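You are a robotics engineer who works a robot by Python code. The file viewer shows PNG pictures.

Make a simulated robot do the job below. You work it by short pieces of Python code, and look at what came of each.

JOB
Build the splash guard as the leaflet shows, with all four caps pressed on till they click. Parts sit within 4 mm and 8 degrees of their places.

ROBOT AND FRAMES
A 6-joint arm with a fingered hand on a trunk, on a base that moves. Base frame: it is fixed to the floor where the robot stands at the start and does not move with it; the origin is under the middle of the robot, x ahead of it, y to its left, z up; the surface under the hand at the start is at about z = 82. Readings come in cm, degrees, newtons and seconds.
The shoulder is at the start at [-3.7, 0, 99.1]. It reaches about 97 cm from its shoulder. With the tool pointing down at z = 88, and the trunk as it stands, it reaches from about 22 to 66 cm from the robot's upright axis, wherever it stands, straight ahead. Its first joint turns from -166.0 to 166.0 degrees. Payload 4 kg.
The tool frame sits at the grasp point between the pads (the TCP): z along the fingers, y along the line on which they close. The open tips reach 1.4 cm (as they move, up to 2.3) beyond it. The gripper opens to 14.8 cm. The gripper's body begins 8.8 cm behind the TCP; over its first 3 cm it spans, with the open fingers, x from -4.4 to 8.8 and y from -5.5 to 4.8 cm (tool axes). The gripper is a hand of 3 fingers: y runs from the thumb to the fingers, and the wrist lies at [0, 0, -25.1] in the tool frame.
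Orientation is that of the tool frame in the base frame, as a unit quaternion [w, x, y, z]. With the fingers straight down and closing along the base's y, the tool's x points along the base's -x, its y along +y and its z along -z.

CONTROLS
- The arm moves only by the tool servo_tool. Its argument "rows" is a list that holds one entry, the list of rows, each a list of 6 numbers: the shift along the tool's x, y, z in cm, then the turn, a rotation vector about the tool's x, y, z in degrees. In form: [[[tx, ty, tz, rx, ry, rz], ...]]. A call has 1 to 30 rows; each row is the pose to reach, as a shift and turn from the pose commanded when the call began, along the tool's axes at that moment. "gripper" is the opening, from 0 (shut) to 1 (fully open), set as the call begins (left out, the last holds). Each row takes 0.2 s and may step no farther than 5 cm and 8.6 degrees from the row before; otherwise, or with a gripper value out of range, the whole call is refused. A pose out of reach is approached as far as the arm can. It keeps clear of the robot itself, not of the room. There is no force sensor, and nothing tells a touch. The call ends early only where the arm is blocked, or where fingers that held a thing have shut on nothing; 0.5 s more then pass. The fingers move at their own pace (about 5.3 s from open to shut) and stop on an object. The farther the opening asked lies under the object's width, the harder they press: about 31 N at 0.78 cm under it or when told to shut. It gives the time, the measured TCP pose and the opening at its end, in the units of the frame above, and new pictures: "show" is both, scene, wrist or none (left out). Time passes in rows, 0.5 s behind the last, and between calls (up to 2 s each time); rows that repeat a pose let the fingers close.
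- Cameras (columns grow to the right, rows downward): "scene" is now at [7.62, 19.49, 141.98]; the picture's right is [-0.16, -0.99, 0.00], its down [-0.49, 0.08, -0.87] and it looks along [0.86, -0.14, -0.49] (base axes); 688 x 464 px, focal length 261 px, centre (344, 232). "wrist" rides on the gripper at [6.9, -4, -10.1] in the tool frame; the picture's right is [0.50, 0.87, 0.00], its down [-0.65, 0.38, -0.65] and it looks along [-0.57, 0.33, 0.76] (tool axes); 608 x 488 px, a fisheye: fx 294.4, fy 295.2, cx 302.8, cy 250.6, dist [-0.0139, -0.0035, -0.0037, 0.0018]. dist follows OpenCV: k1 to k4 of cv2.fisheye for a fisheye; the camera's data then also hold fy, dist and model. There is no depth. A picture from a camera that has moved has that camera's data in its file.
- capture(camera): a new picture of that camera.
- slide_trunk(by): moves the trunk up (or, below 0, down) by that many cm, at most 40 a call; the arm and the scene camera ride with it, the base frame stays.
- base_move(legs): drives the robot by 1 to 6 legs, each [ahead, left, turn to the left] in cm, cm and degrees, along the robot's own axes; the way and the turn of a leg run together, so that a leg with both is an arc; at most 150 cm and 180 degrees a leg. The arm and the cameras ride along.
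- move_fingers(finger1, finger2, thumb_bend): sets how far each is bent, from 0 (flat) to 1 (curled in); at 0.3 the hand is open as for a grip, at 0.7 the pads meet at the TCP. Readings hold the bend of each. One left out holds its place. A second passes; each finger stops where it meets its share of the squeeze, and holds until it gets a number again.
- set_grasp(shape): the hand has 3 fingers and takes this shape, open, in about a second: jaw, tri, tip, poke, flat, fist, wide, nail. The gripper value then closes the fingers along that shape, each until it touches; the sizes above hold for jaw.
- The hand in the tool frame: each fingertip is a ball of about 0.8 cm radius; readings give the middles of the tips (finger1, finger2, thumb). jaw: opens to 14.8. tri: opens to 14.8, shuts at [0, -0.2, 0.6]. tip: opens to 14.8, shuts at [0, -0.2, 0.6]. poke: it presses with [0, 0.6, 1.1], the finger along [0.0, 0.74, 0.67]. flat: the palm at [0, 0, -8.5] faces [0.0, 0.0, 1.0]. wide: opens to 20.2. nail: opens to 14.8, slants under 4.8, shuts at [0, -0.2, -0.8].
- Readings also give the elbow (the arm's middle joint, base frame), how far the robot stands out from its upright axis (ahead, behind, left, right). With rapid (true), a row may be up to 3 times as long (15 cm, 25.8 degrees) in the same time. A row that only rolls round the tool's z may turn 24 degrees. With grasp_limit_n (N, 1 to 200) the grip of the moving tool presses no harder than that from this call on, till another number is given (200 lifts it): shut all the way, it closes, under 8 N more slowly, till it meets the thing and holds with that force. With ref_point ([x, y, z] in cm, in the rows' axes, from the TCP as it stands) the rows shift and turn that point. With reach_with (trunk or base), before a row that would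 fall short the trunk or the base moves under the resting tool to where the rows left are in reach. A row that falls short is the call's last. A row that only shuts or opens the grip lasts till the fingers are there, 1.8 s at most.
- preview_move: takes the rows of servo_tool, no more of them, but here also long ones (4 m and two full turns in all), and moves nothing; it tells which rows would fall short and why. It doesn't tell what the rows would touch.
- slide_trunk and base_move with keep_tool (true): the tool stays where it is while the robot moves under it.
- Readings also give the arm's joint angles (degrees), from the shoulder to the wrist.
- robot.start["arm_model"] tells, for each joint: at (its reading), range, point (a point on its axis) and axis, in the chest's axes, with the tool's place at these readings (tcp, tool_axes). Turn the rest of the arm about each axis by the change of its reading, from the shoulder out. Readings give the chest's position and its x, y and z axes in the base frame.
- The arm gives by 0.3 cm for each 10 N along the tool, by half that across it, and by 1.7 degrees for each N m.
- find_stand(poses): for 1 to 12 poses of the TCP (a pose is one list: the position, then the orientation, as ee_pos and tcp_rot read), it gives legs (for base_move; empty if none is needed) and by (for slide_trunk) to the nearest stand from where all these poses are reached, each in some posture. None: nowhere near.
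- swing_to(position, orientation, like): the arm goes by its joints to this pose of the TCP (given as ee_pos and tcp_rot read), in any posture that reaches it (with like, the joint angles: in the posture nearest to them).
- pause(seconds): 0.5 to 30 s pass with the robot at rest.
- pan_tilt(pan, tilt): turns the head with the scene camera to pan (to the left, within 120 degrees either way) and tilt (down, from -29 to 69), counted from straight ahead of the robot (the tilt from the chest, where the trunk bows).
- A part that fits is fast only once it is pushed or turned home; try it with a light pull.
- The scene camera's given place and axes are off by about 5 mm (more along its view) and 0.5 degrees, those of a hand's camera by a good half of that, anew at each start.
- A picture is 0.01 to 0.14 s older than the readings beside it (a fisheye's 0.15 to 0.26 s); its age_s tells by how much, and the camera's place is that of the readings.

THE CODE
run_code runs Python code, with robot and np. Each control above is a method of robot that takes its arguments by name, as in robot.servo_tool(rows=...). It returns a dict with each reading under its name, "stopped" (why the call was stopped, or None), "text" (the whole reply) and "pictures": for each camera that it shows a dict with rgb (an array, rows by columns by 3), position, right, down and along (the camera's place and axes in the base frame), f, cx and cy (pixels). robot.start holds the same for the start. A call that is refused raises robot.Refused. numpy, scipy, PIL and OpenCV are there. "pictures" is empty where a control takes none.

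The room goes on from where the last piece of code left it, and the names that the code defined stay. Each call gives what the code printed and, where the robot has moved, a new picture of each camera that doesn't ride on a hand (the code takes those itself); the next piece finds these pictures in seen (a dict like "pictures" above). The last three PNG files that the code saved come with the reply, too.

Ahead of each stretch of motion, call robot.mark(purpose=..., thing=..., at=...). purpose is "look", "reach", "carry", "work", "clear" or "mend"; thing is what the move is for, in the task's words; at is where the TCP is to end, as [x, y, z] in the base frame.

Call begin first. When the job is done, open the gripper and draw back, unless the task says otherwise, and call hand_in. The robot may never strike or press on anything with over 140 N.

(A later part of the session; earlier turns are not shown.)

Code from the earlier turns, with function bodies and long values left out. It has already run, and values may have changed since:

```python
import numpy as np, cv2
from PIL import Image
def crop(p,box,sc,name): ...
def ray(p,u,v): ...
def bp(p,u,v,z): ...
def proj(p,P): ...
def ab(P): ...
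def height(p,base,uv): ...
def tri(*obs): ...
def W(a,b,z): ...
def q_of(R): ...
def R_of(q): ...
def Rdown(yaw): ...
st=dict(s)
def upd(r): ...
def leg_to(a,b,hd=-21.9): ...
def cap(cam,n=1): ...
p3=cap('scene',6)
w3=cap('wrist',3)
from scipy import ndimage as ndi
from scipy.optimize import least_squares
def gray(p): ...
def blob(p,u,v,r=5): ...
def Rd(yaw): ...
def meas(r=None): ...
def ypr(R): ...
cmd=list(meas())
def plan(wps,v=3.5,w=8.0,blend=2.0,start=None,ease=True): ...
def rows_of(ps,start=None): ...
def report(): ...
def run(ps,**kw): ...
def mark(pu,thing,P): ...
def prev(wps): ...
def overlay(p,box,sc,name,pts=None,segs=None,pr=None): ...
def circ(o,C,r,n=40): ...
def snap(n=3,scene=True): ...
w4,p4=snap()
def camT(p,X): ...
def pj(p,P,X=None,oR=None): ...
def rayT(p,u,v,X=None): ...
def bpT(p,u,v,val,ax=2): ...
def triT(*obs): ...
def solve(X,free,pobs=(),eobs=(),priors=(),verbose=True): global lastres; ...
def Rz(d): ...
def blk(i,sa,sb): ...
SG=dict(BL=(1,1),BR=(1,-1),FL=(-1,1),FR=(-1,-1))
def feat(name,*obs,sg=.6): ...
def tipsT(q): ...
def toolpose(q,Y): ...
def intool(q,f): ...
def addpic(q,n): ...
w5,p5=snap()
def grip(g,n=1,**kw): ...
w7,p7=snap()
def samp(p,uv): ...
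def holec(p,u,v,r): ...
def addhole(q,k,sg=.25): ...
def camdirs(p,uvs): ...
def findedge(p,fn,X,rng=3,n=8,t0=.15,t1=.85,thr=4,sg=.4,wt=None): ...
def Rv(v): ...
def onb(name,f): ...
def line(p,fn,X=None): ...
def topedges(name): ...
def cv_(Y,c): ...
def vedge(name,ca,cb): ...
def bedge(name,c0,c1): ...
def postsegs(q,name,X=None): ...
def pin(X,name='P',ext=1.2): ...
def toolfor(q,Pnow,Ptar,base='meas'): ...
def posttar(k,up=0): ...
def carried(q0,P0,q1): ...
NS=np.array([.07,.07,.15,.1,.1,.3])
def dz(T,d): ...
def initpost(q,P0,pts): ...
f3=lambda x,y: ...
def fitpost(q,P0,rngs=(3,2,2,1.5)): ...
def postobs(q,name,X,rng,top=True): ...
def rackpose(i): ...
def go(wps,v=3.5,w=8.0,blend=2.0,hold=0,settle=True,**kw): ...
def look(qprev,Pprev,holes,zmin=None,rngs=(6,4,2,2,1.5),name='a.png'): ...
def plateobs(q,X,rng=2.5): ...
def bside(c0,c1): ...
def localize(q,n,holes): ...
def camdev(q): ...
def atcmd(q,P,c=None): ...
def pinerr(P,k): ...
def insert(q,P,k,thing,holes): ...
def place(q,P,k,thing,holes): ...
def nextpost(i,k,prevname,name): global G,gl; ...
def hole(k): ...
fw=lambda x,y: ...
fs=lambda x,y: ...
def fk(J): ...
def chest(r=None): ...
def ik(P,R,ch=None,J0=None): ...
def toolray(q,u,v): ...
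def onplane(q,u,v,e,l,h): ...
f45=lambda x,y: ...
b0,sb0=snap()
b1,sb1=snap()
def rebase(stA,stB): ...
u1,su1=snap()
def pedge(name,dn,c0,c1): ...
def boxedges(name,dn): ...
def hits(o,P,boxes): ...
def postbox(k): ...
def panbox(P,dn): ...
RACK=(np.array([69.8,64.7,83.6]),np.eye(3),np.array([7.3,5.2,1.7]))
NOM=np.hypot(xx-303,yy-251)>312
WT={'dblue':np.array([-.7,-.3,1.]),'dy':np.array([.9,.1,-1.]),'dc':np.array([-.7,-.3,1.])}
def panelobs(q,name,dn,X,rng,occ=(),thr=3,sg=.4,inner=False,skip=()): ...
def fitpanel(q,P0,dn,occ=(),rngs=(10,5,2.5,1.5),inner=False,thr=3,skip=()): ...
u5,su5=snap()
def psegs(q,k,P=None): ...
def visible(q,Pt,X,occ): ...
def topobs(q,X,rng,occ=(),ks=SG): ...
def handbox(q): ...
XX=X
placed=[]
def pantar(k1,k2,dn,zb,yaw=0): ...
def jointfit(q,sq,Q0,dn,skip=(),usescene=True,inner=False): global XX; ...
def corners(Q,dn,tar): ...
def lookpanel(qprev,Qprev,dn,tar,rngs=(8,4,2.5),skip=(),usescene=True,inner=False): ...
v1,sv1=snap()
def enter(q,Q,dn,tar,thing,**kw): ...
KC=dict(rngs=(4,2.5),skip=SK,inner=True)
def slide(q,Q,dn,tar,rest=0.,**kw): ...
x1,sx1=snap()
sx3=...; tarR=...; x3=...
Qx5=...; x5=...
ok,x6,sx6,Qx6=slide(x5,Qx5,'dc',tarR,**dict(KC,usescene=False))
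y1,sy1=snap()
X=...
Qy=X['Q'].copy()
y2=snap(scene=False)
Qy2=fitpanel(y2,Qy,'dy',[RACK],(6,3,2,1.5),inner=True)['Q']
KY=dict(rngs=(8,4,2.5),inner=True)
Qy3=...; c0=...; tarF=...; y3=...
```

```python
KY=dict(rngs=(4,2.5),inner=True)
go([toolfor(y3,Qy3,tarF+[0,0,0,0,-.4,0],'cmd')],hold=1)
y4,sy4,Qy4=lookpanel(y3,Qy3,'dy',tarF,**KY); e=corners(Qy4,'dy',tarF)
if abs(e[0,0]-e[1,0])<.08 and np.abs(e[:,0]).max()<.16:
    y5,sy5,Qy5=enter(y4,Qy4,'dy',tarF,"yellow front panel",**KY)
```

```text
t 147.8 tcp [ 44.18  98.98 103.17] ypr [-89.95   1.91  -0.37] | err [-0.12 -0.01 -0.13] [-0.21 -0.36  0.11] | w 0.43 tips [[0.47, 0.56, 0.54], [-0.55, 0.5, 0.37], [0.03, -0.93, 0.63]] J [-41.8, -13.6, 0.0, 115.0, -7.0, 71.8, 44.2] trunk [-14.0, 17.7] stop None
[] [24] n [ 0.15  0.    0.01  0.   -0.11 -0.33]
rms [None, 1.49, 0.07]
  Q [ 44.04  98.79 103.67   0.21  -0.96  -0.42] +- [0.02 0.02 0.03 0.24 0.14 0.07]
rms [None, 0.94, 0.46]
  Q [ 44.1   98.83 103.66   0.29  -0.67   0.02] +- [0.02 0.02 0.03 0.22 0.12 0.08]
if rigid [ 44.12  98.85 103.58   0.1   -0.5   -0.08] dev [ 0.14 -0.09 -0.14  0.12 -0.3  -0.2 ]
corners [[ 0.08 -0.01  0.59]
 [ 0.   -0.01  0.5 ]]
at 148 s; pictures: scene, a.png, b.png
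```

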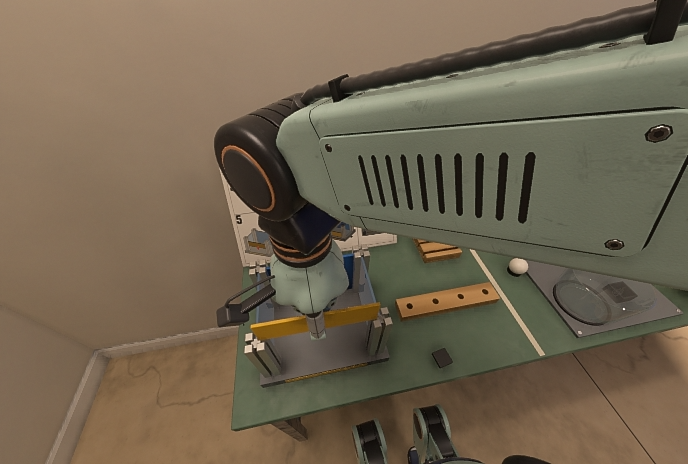

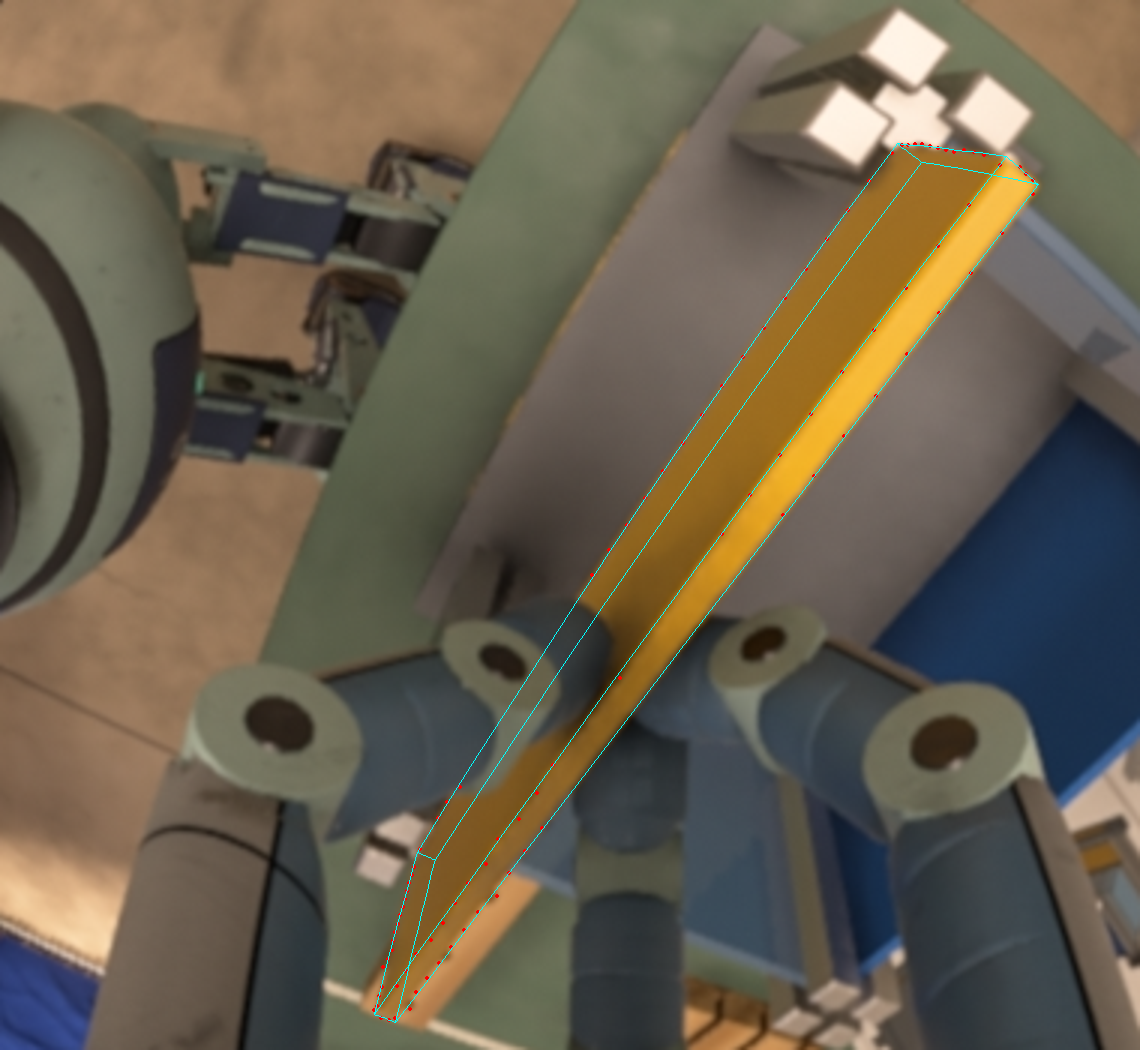

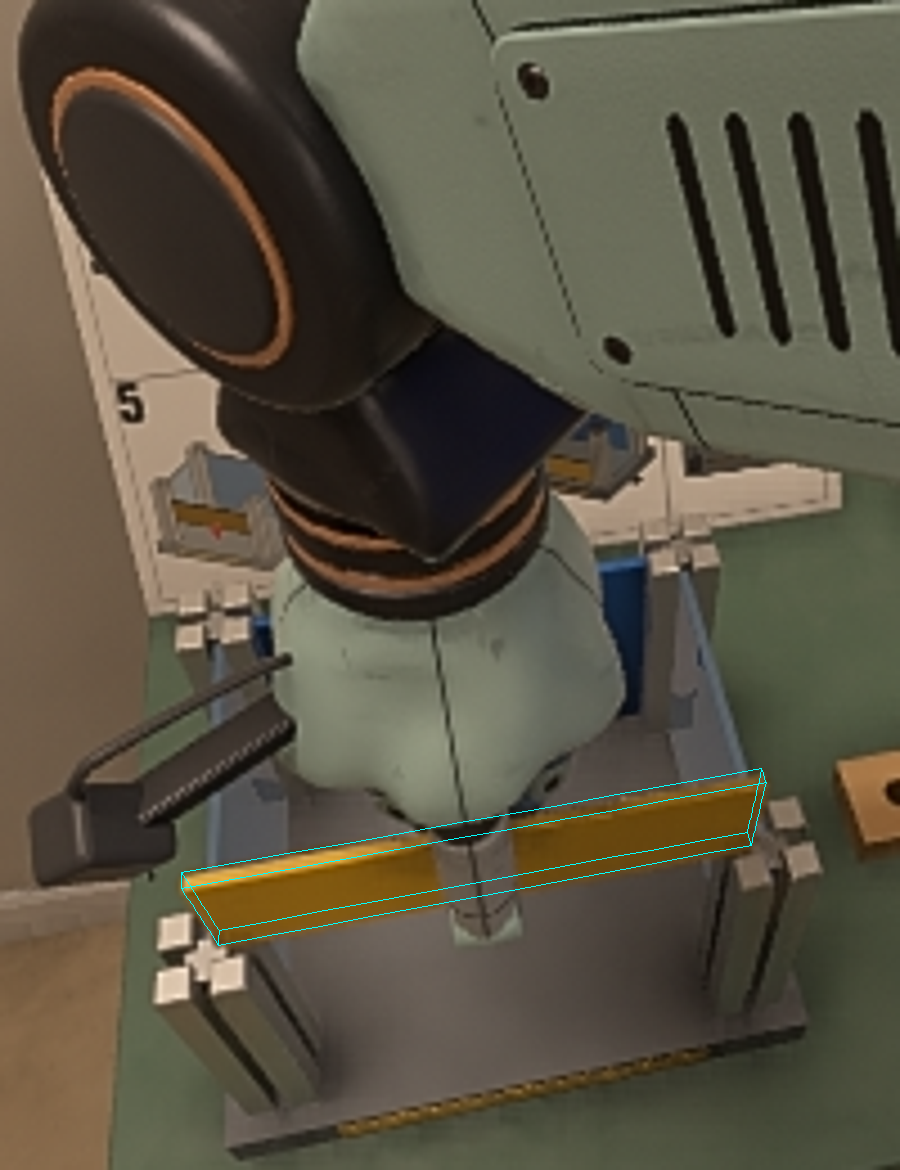

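```python
def shift(pa,pb,c,r=11):
    u,v=int(c[0]),int(c[1]); A_=gray(pa); B_=ndi.gaussian_filter(gray(pb),.7); A_=ndi.gaussian_filter(A_,.7)
    yy,xx=np.mgrid[v-r:v+r+1,u-r:u+r+1]
    f=lambda x:(ndi.map_coordinates(B_,[yy+x[1],xx+x[0]],order=3)*x[2]-A_[yy,xx]).ravel()
    return least_squares(f,[0.01,0.01,1],loss='soft_l1',f_scale=3,diff_step=1e-2).x[:2]
for k in SG: print(k,shift(sb1,sy1,pj(sb1,XX['T'+k][:3])[0]))
print('ref',shift(sb1,sy1,(443,357)),shift(sb1,sy1,(410,306)),shift(sb1,sy1,(234,428)))
R0=cmd[1].copy(); Qt=Qy4+[0,0,0,0,0,.25]
e=corners(Qy4,'dy',tarF).mean(0); c0=cmd[0].copy(); D=e[2]+.38
mark("work","yellow front panel",(44.3,98.9,88.8))
run([(c0-[e[0],e[1],D*t],Rz(.25)@R0) for t in(.05,.3,.6,.92,1,1)])
y5,sy5,Qy5=lookpanel(y4,Qy4,'dy',tarF,**KY)
```

```text
BL [-0.21  0.23]
BR [0.15 0.05]
FL [-0.03  0.32]
FR [0.1  0.29]
ref [0.06 0.22] [0.09 0.15] [0.01 0.31]
t 149.1 tcp [ 44.06  98.92 102.36] ypr [-89.38   1.91  -0.38] | err [-0.2  -0.07 -0.01] [ 0.11 -0.35  0.11] | w 0.43 tips [[0.47, 0.56, 0.54], [-0.55, 0.5, 0.37], [0.03, -0.93, 0.63]] J [-41.7, -13.3, 0.0, 116.2, -7.0, 70.3, 43.8] trunk [-14.0, 17.7] stop None
[] [27] n [ 0.2   0.    0.02  0.   -0.12 -0.07]
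rms [None, 2.29, 0.51]
  Q [ 43.83  98.69 103.16   2.05  -2.21   0.48] +- [0.02 0.02 0.04 0.23 0.15 0.08]
rms [None, 1.25, 0.57]
  Q [ 43.85  98.77 103.16   1.66  -1.74   0.21] +- [0.02 0.03 0.05 0.2  0.14 0.09]
if rigid [ 43.99  98.89 102.8    0.19  -0.93   0.34] dev [ 0.08 -0.04 -0.09  0.03 -0.56 -0.12]
corners [[-0.11  0.05  0.31]
 [-0.12  0.06 -0.22]]
at 149 s; pictures: scene, a.png, b.png
```

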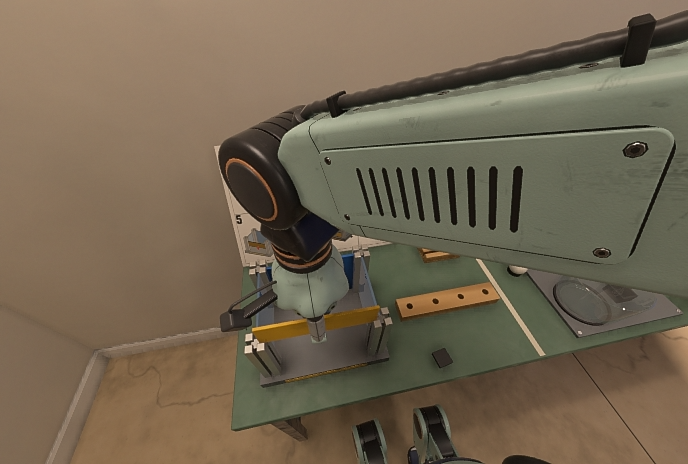

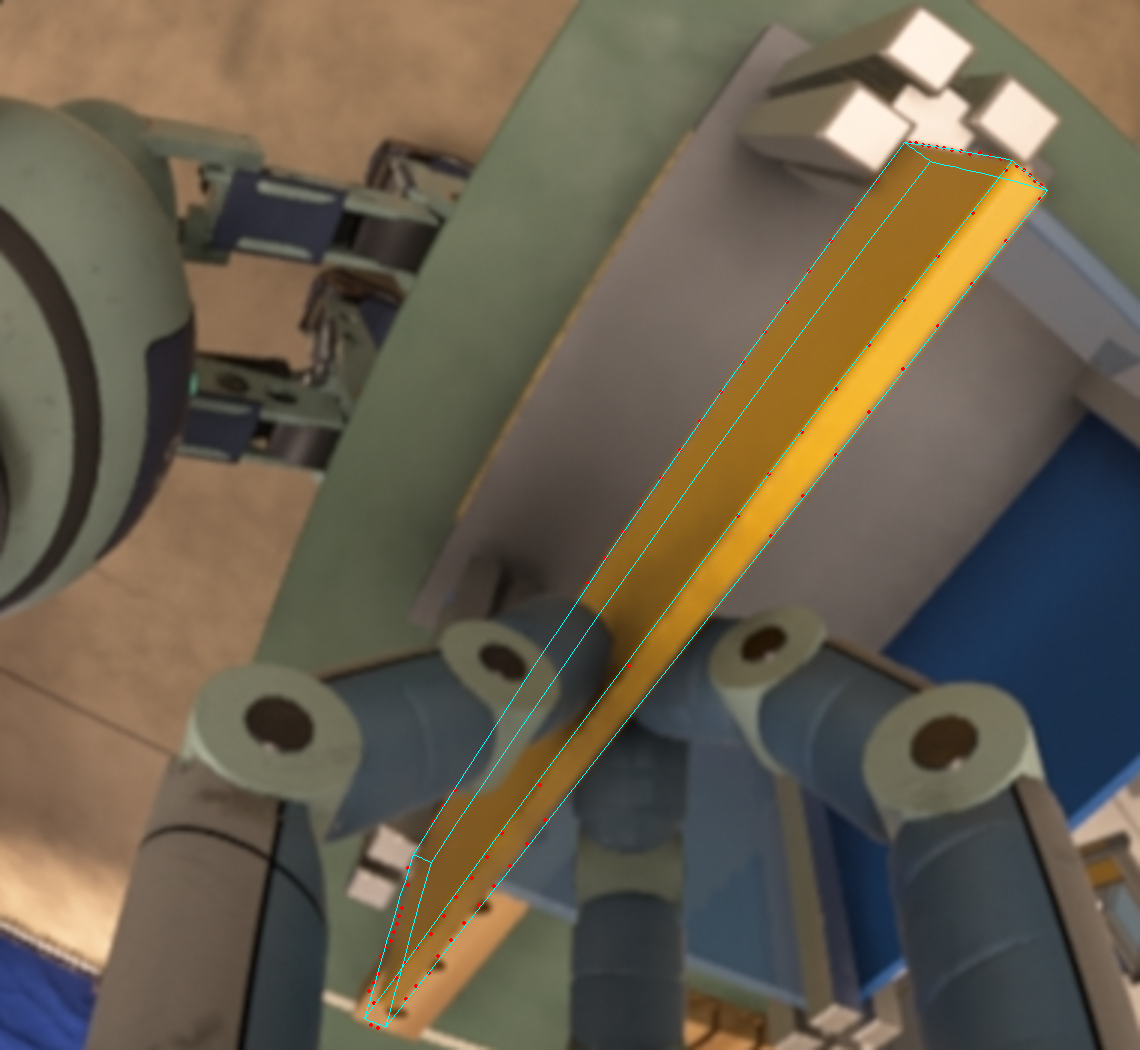

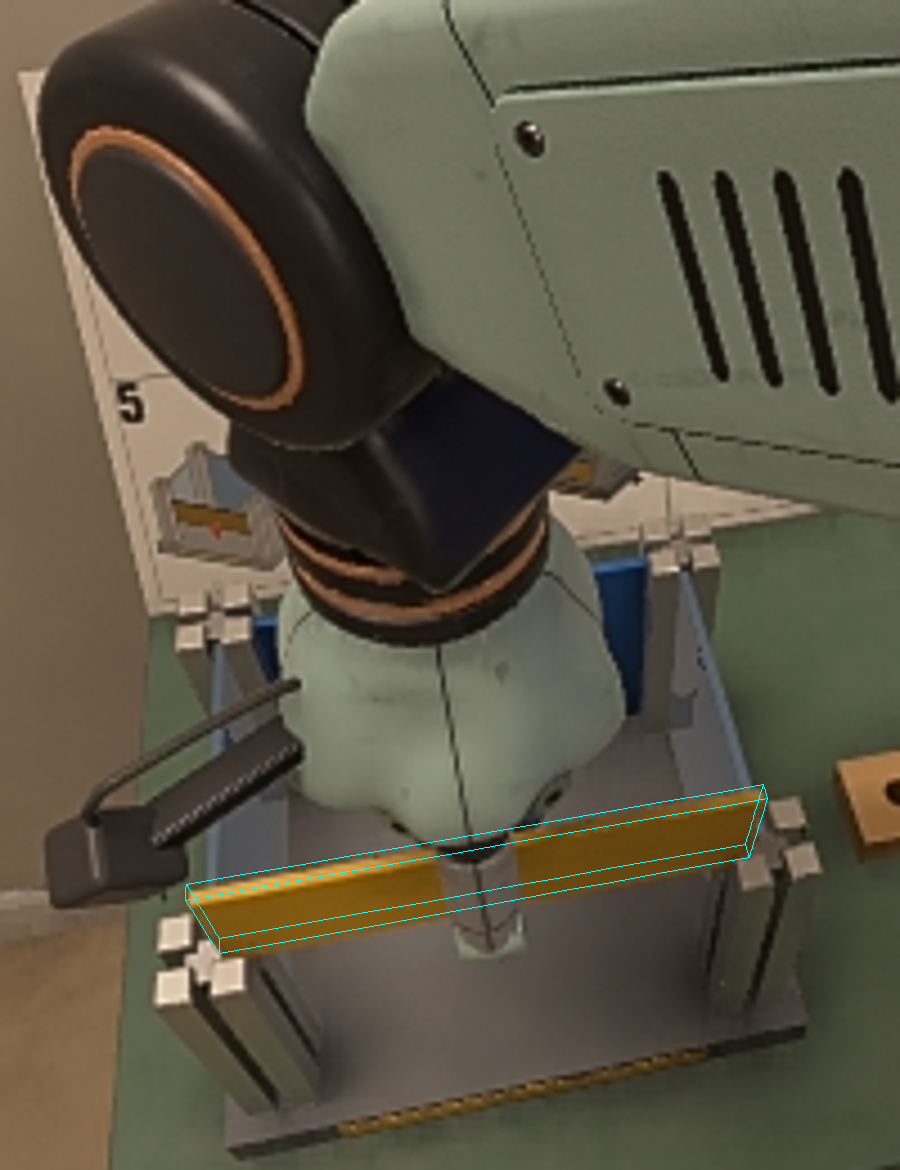

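```python
WT['dy']=np.array([.5,.35,-1.6])
Q0=carried(y4,Qy4,y5)+[0,0,0,1.3,0,0]
Q=fitpanel(y5,Q0,'dy',[postbox(k) for k in SG],(4,2.5,2,1.5),inner=True)['Q']; Qy5=jointfit(y5,sy5,Q,'dy',inner=True); print(corners(Qy5,'dy',tarF))
Q=fitpanel(y4,Qy4,'dy',[postbox(k) for k in SG],(4,2.5,2,1.5),inner=True)['Q']; Qy4=jointfit(y4,sy4,Q,'dy',inner=True); print(corners(Qy4,'dy',tarF))
X=dict(XX,Q=Qy5)
overlay(y5,(340,0,470,110),8,'a.png',pts=y5['_pts'],segs=[line(y5,f,X) for f in boxedges('Q','dy')]+psegs(y5,'FL',XX['TFL']))
overlay(y5,(200,245,300,355),9,'b.png',pts=y5['_pts'],segs=[line(y5,f,X) for f in boxedges('Q','dy')]+psegs(y5,'FR',XX['TFR']))
overlay(sy5,(240,300,400,360),8,'c.png',segs=[line(sy5,f,X) for f in boxedges('Q','dy')]+psegs(sy5,'FR',XX['TFR'])+psegs(sy5,'FL',XX['TFL']))
```

```text
rms [None, 1.06, 0.11]
  Q [ 44.03  98.89 102.67   1.46  -0.94   0.11] +- [0.01 0.02 0.03 0.2  0.1  0.07]
rms [None, 1.01, 0.6]
  Q [ 44.04  98.91 102.7    1.46  -0.86   0.11] +- [0.02 0.03 0.03 0.2  0.12 0.08]
[[ 0.03  0.17 -0.18]
 [-0.03  0.17 -0.65]]
rms [None, 1.09, 0.01]
  Q [ 44.1   98.83 103.66   0.34  -0.67   0.04] +- [0.01 0.02 0.03 0.21 0.1  0.07]
rms [None, 0.94, 0.48]
  Q [ 44.1   98.82 103.67   0.36  -0.64   0.08] +- [0.02 0.02 0.04 0.22 0.12 0.08]
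[[ 0.08 -0.01  0.61]
 [ 0.01 -0.01  0.5 ]]
at 149 s; pictures: a.png, b.png, c.png
```

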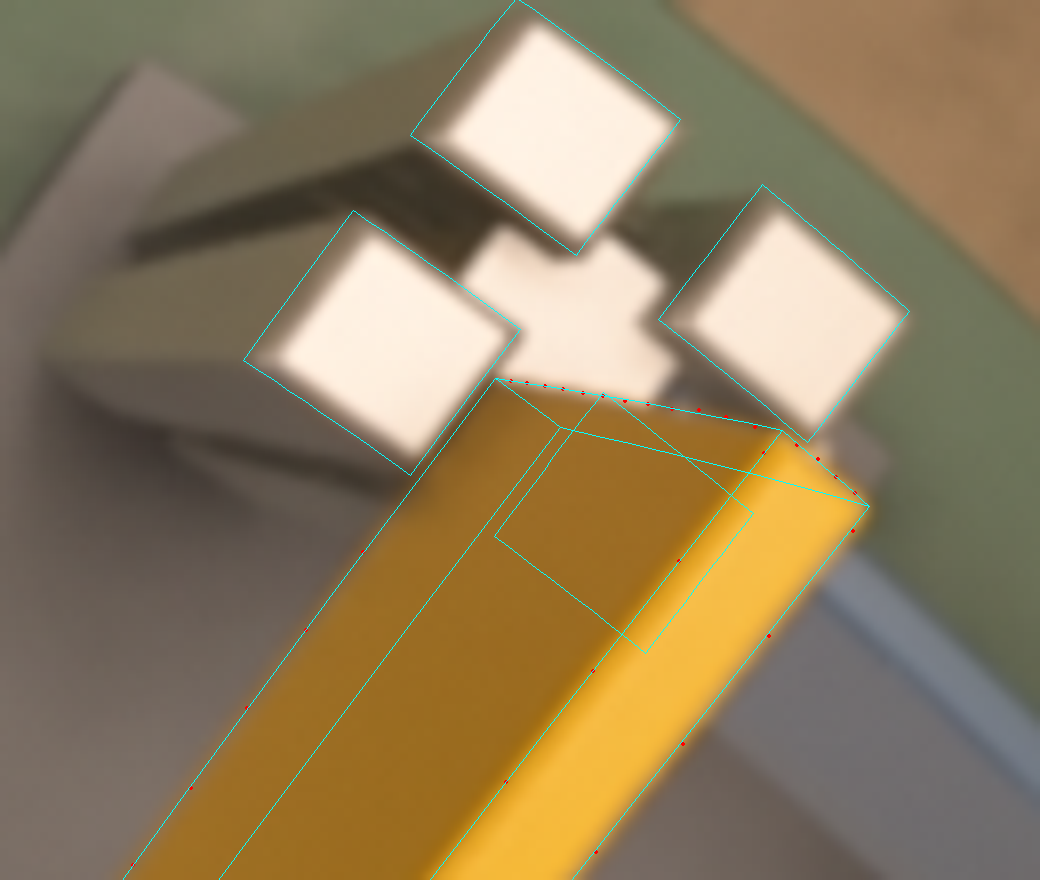

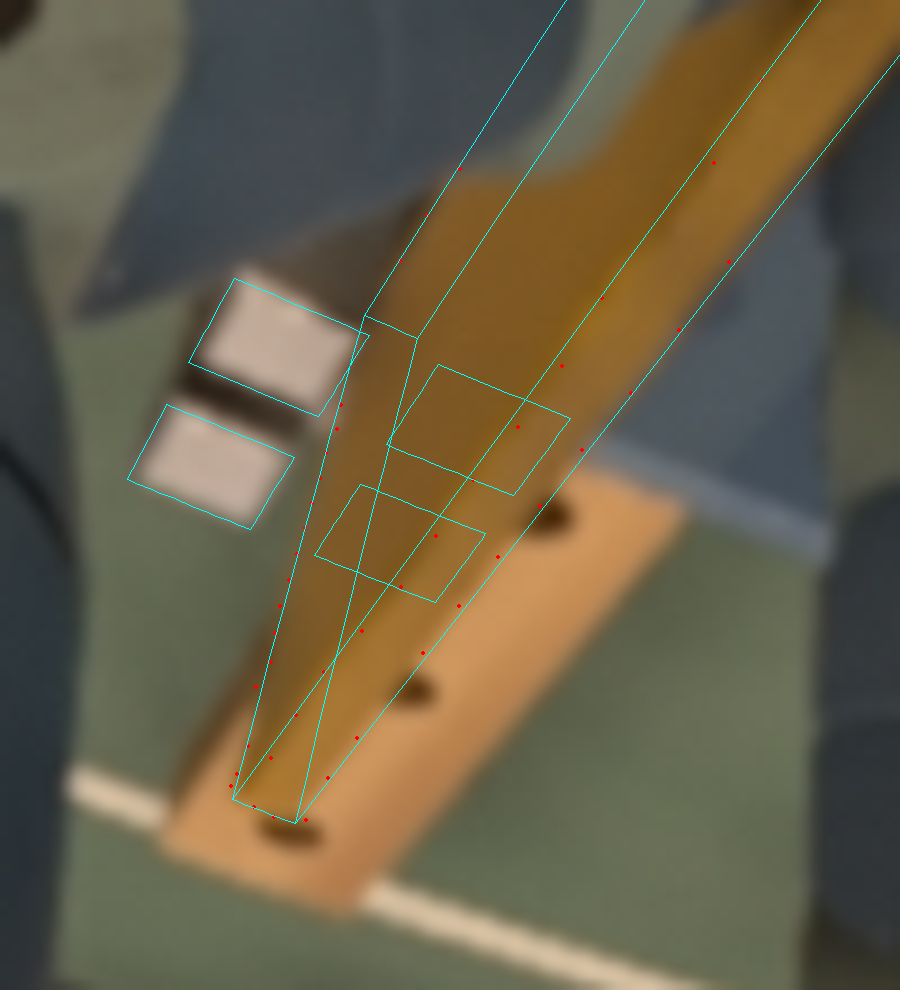

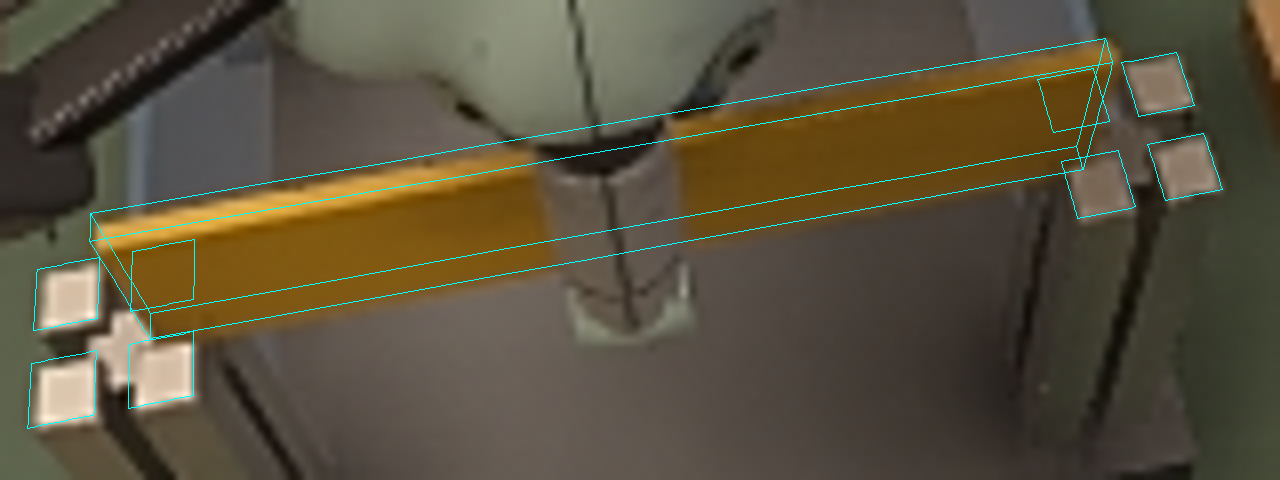

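```python
c0=cmd[0].copy(); R0=cmd[1].copy()
go([(c0+[.04,-.05,-.12],Rv([-1.3,0,0])@R0)],hold=1)
y6,sy6,Qy6=lookpanel(y5,Qy5,'dy',tarF,**KY)
```

```text
t 150.0 tcp [ 44.4   98.92 102.17] ypr [-89.42   2.23  -1.68] | err [ 0.1  -0.03 -0.08] [ 0.07 -0.04  0.11] | w 0.43 tips [[0.47, 0.56, 0.54], [-0.55, 0.5, 0.37], [0.03, -0.93, 0.63]] J [-42.1, -12.5, 0.0, 115.7, -7.9, 71.1, 44.6] trunk [-14.0, 17.7] stop None
[] [26] n [ 0.11  0.    0.01  0.   -0.09  0.05]
rms [None, 1.64, 0.13]
  Q [ 44.09  98.79 102.52  -0.51  -0.7    0.52] +- [0.02 0.02 0.04 0.28 0.13 0.09]
rms [None, 0.95, 0.36]
  Q [ 44.12  98.78 102.55  -0.74  -0.41   0.52] +- [0.02 0.03 0.04 0.26 0.12 0.09]
if rigid [ 44.15  98.78 102.45   0.32  -0.56   0.37] dev [ 0.16 -0.1  -0.2   0.15 -0.16  0.13]
corners [[ 0.01 -0.15 -0.69]
 [ 0.08 -0.15 -0.45]]
at 150 s; pictures: scene, a.png, b.png
```

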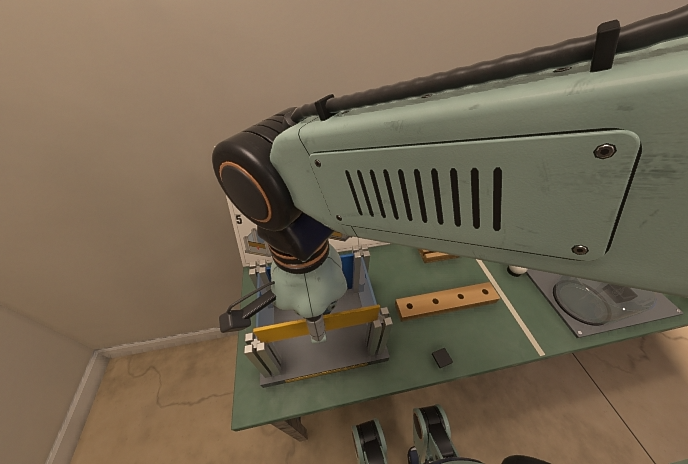

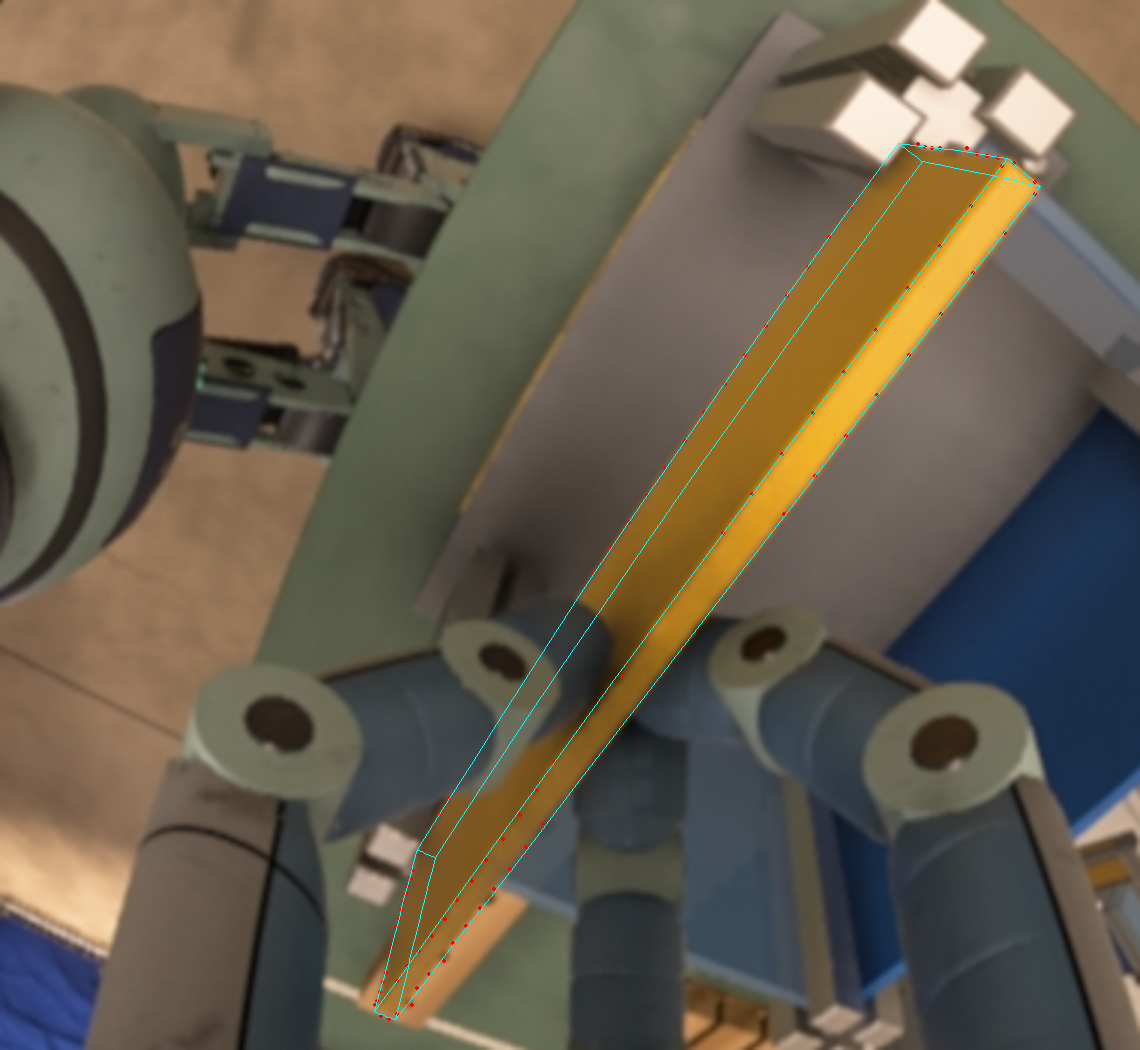

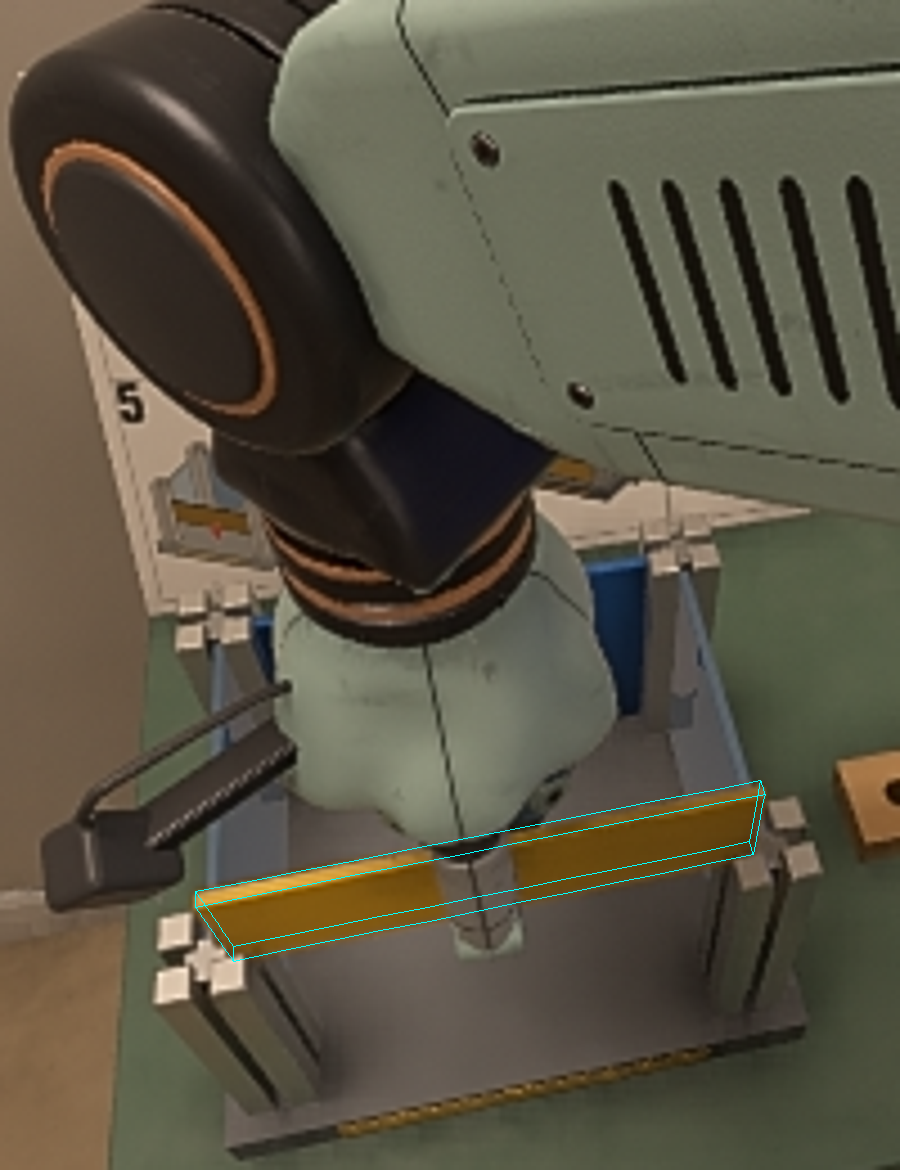

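```python
c0=cmd[0].copy(); R1=Rv([.7,0,0])@cmd[1]
run([(c0+[-.03,.09,-z_],R1) for z_ in(0.05,.25,.55,.9,1.1,1.1)])
y7,sy7,Qy7=lookpanel(y6,Qy6,'dy',tarF,**KY); Qr=carried(y6,Qy6,y7)
if abs(Qy7[2]-Qr[2])<.15 and abs(Qy7[3]-Qr[3])<1.0:
    c0=cmd[0].copy(); d=Qy7[2]-4.8-84.36
    go([(c0+[0,0,-d],None)],v=1.4)
    y8,sy8=snap(); crop(y8,(0,0,608,488),2,'a.png'); crop(sy8,(210,230,480,420),4,'b.png')
```

```text
t 151.3 tcp [ 44.32  99.04 100.92] ypr [-89.42   2.13  -1.33] | err [ 0.05  0.   -0.23] [ 0.06 -0.13 -0.24] | w 0.43 tips [[0.47, 0.56, 0.54], [-0.55, 0.5, 0.37], [0.03, -0.93, 0.63]] J [-41.8, -12.2, 0.0, 117.2, -7.7, 68.8, 44.4] trunk [-14.0, 17.7] stop None
[] [22] n [ 0.06  0.    0.01  0.   -0.06 -0.21]
rms [None, 1.52, 0.09]
  Q [ 44.07  98.86 101.27  -0.49  -0.68   0.07] +- [0.02 0.03 0.05 0.35 0.16 0.12]
rms [None, 1.01, 0.7]
  Q [ 44.04  98.95 101.31  -0.62  -0.53   0.18] +- [0.02 0.03 0.05 0.32 0.14 0.11]
if rigid [ 44.    98.88 101.44   0.04  -0.59   0.48] dev [ 0.06 -0.08 -0.2   0.23 -0.34  0.08]
corners [[-0.01  0.04 -1.91]
 [-0.05  0.04 -1.71]]
t 153.8 tcp [44.3  98.9  88.89] ypr [-89.42   2.13  -1.33] | err [ 0.03 -0.13 -0.11] [ 0.06 -0.13 -0.24] | w 0.43 tips [[0.47, 0.56, 0.54], [-0.55, 0.5, 0.37], [0.03, -0.93, 0.63]] J [-38.8, -2.9, 0.0, 129.2, -9.2, 47.5, 44.9] trunk [-14.0, 17.7] stop None
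at 154 s; pictures: scene, a.png, b.png
```

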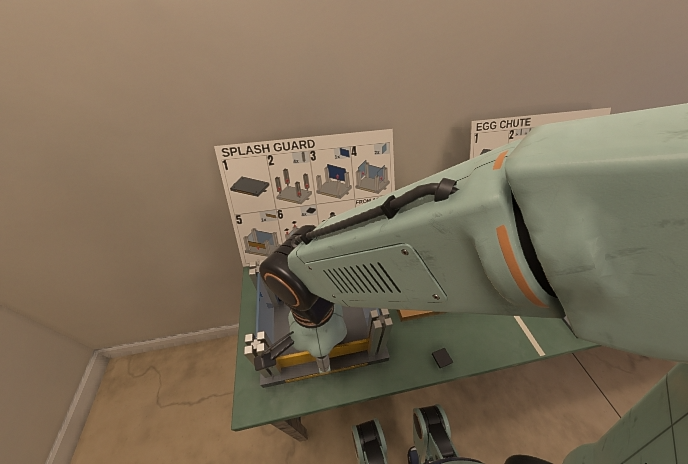

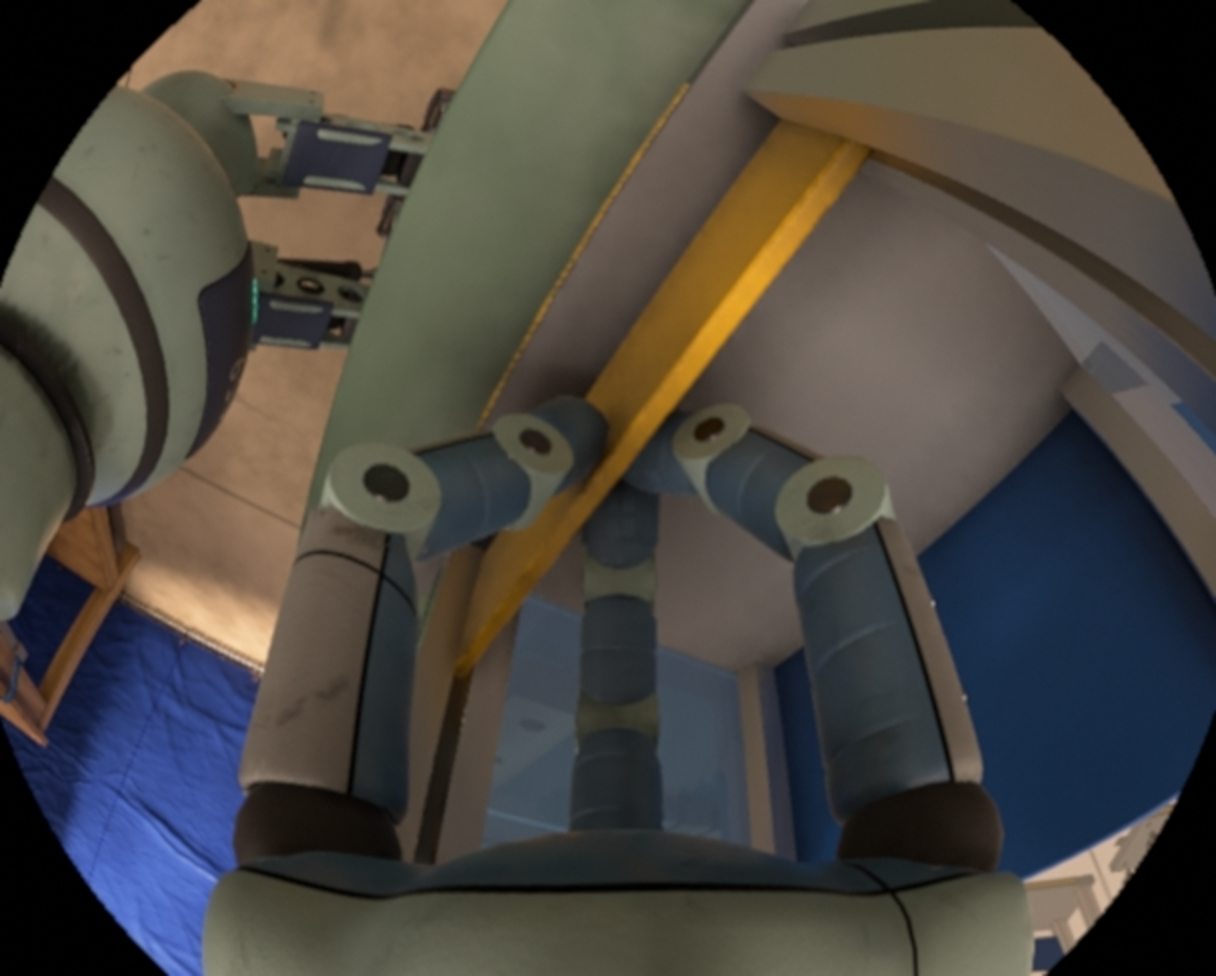

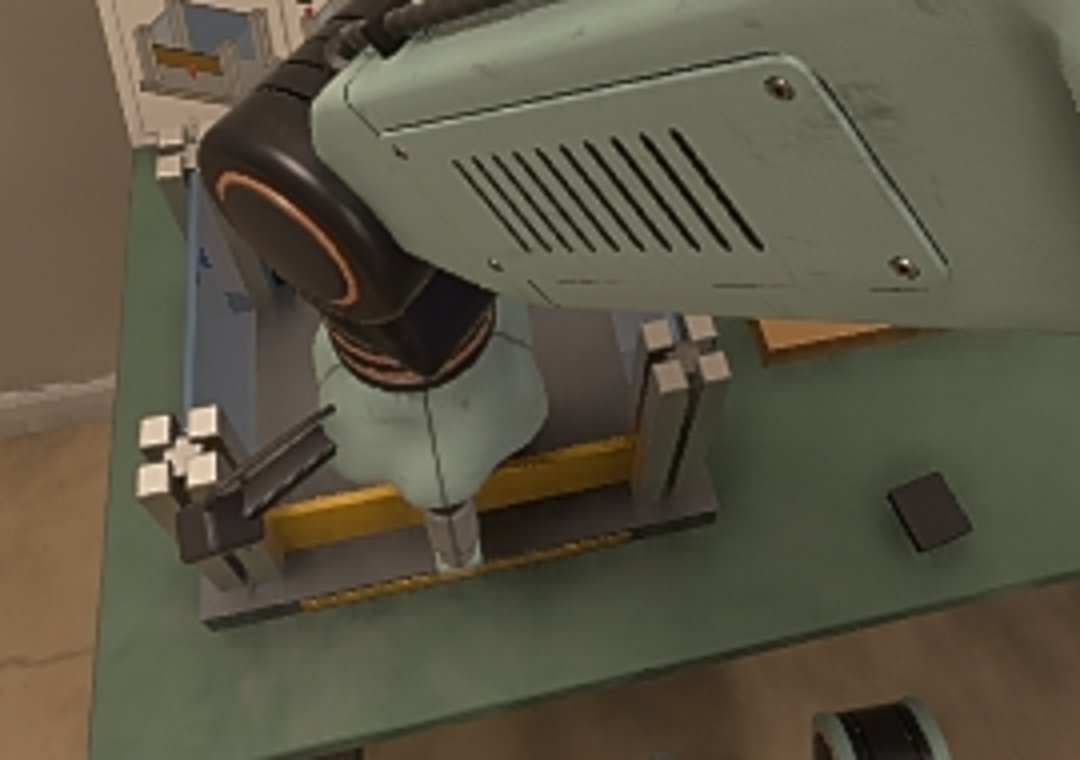

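```python
WT['dcap']=np.array([-.3,-1.,0]); XX['dcap']=np.array([1.5,1.5,.45])
for xy in [(887,492),(937,472),(971,531),(922,551)]: print(bpT(sy8,210+xy[0]/4,230+xy[1]/4,83.15))
X=dict(XX); X['C']=np.array([39.95,75.8,83.15,0,0,11.])
views=(w3,w4,w5,b0,b1,w7)
for q_ in views[1:]: q_['mask']=NOM
for rng in(4,2,1.5):
    eo=sum([panelobs(q_,'C','dcap',X,rng,inner=rng<2) for q_ in views],[])+sum([panelobs(q_,'C','dcap',X,1.6) for q_ in(p3,sb1)],[])
    X=solve(X,['C','dcap'],[],eo,priors=[lambda Y:Y['C'][3:5]/.1,lambda Y:(Y['dcap'][0]-Y['dcap'][1])/.01],verbose=rng==1.5)
C1=X['C'].copy(); XX['dcap']=X['dcap']
ims=[]
for q_ in views:
    u,v=pj(q_,C1[:3])[0].astype(int); ims.append(np.array(overlay(q_,(u-25,v-25,u+25,v+25),8,'t.png',segs=[line(q_,f,X) for f in boxedges('C','dcap')])))
Image.fromarray(np.vstack([np.hstack(ims[:3]),np.hstack(ims[3:])])).save('a.png')
crop(b1,(440,20,590,200),7,'b.png')
co,cR=chest()
for d in(0,-5,-8): print(d,ik(np.array([40.3,75.8,83.6]),Rd(-79),(co+[d,0,0],cR)))
```

```text
[41.23 77.54 83.15]
[41.67 74.62 83.15]
[38.73 74.22 83.15]
[38.34 76.99 83.15]
rms [None, 1.26, 0.22]
  C [40.   75.79 83.28 -0.03 -0.03  9.37] +- [0.01 0.01 0.02 0.1  0.1  0.29]
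  dcap [1.52 1.51 0.53] +- [0.01 0.01 0.03]
0 (array([ 10., -10.,   0., 147.,   3.,  35., -22.]), 1.6)
-5 (array([  8.,  -6.,   0., 143.,   3.,  32., -21.]), 0.0)
-8 (array([  7.,  -3.,   0., 138.,   3.,  33., -20.]), 0.0)
at 154 s; pictures: t.png, a.png, b.png
```

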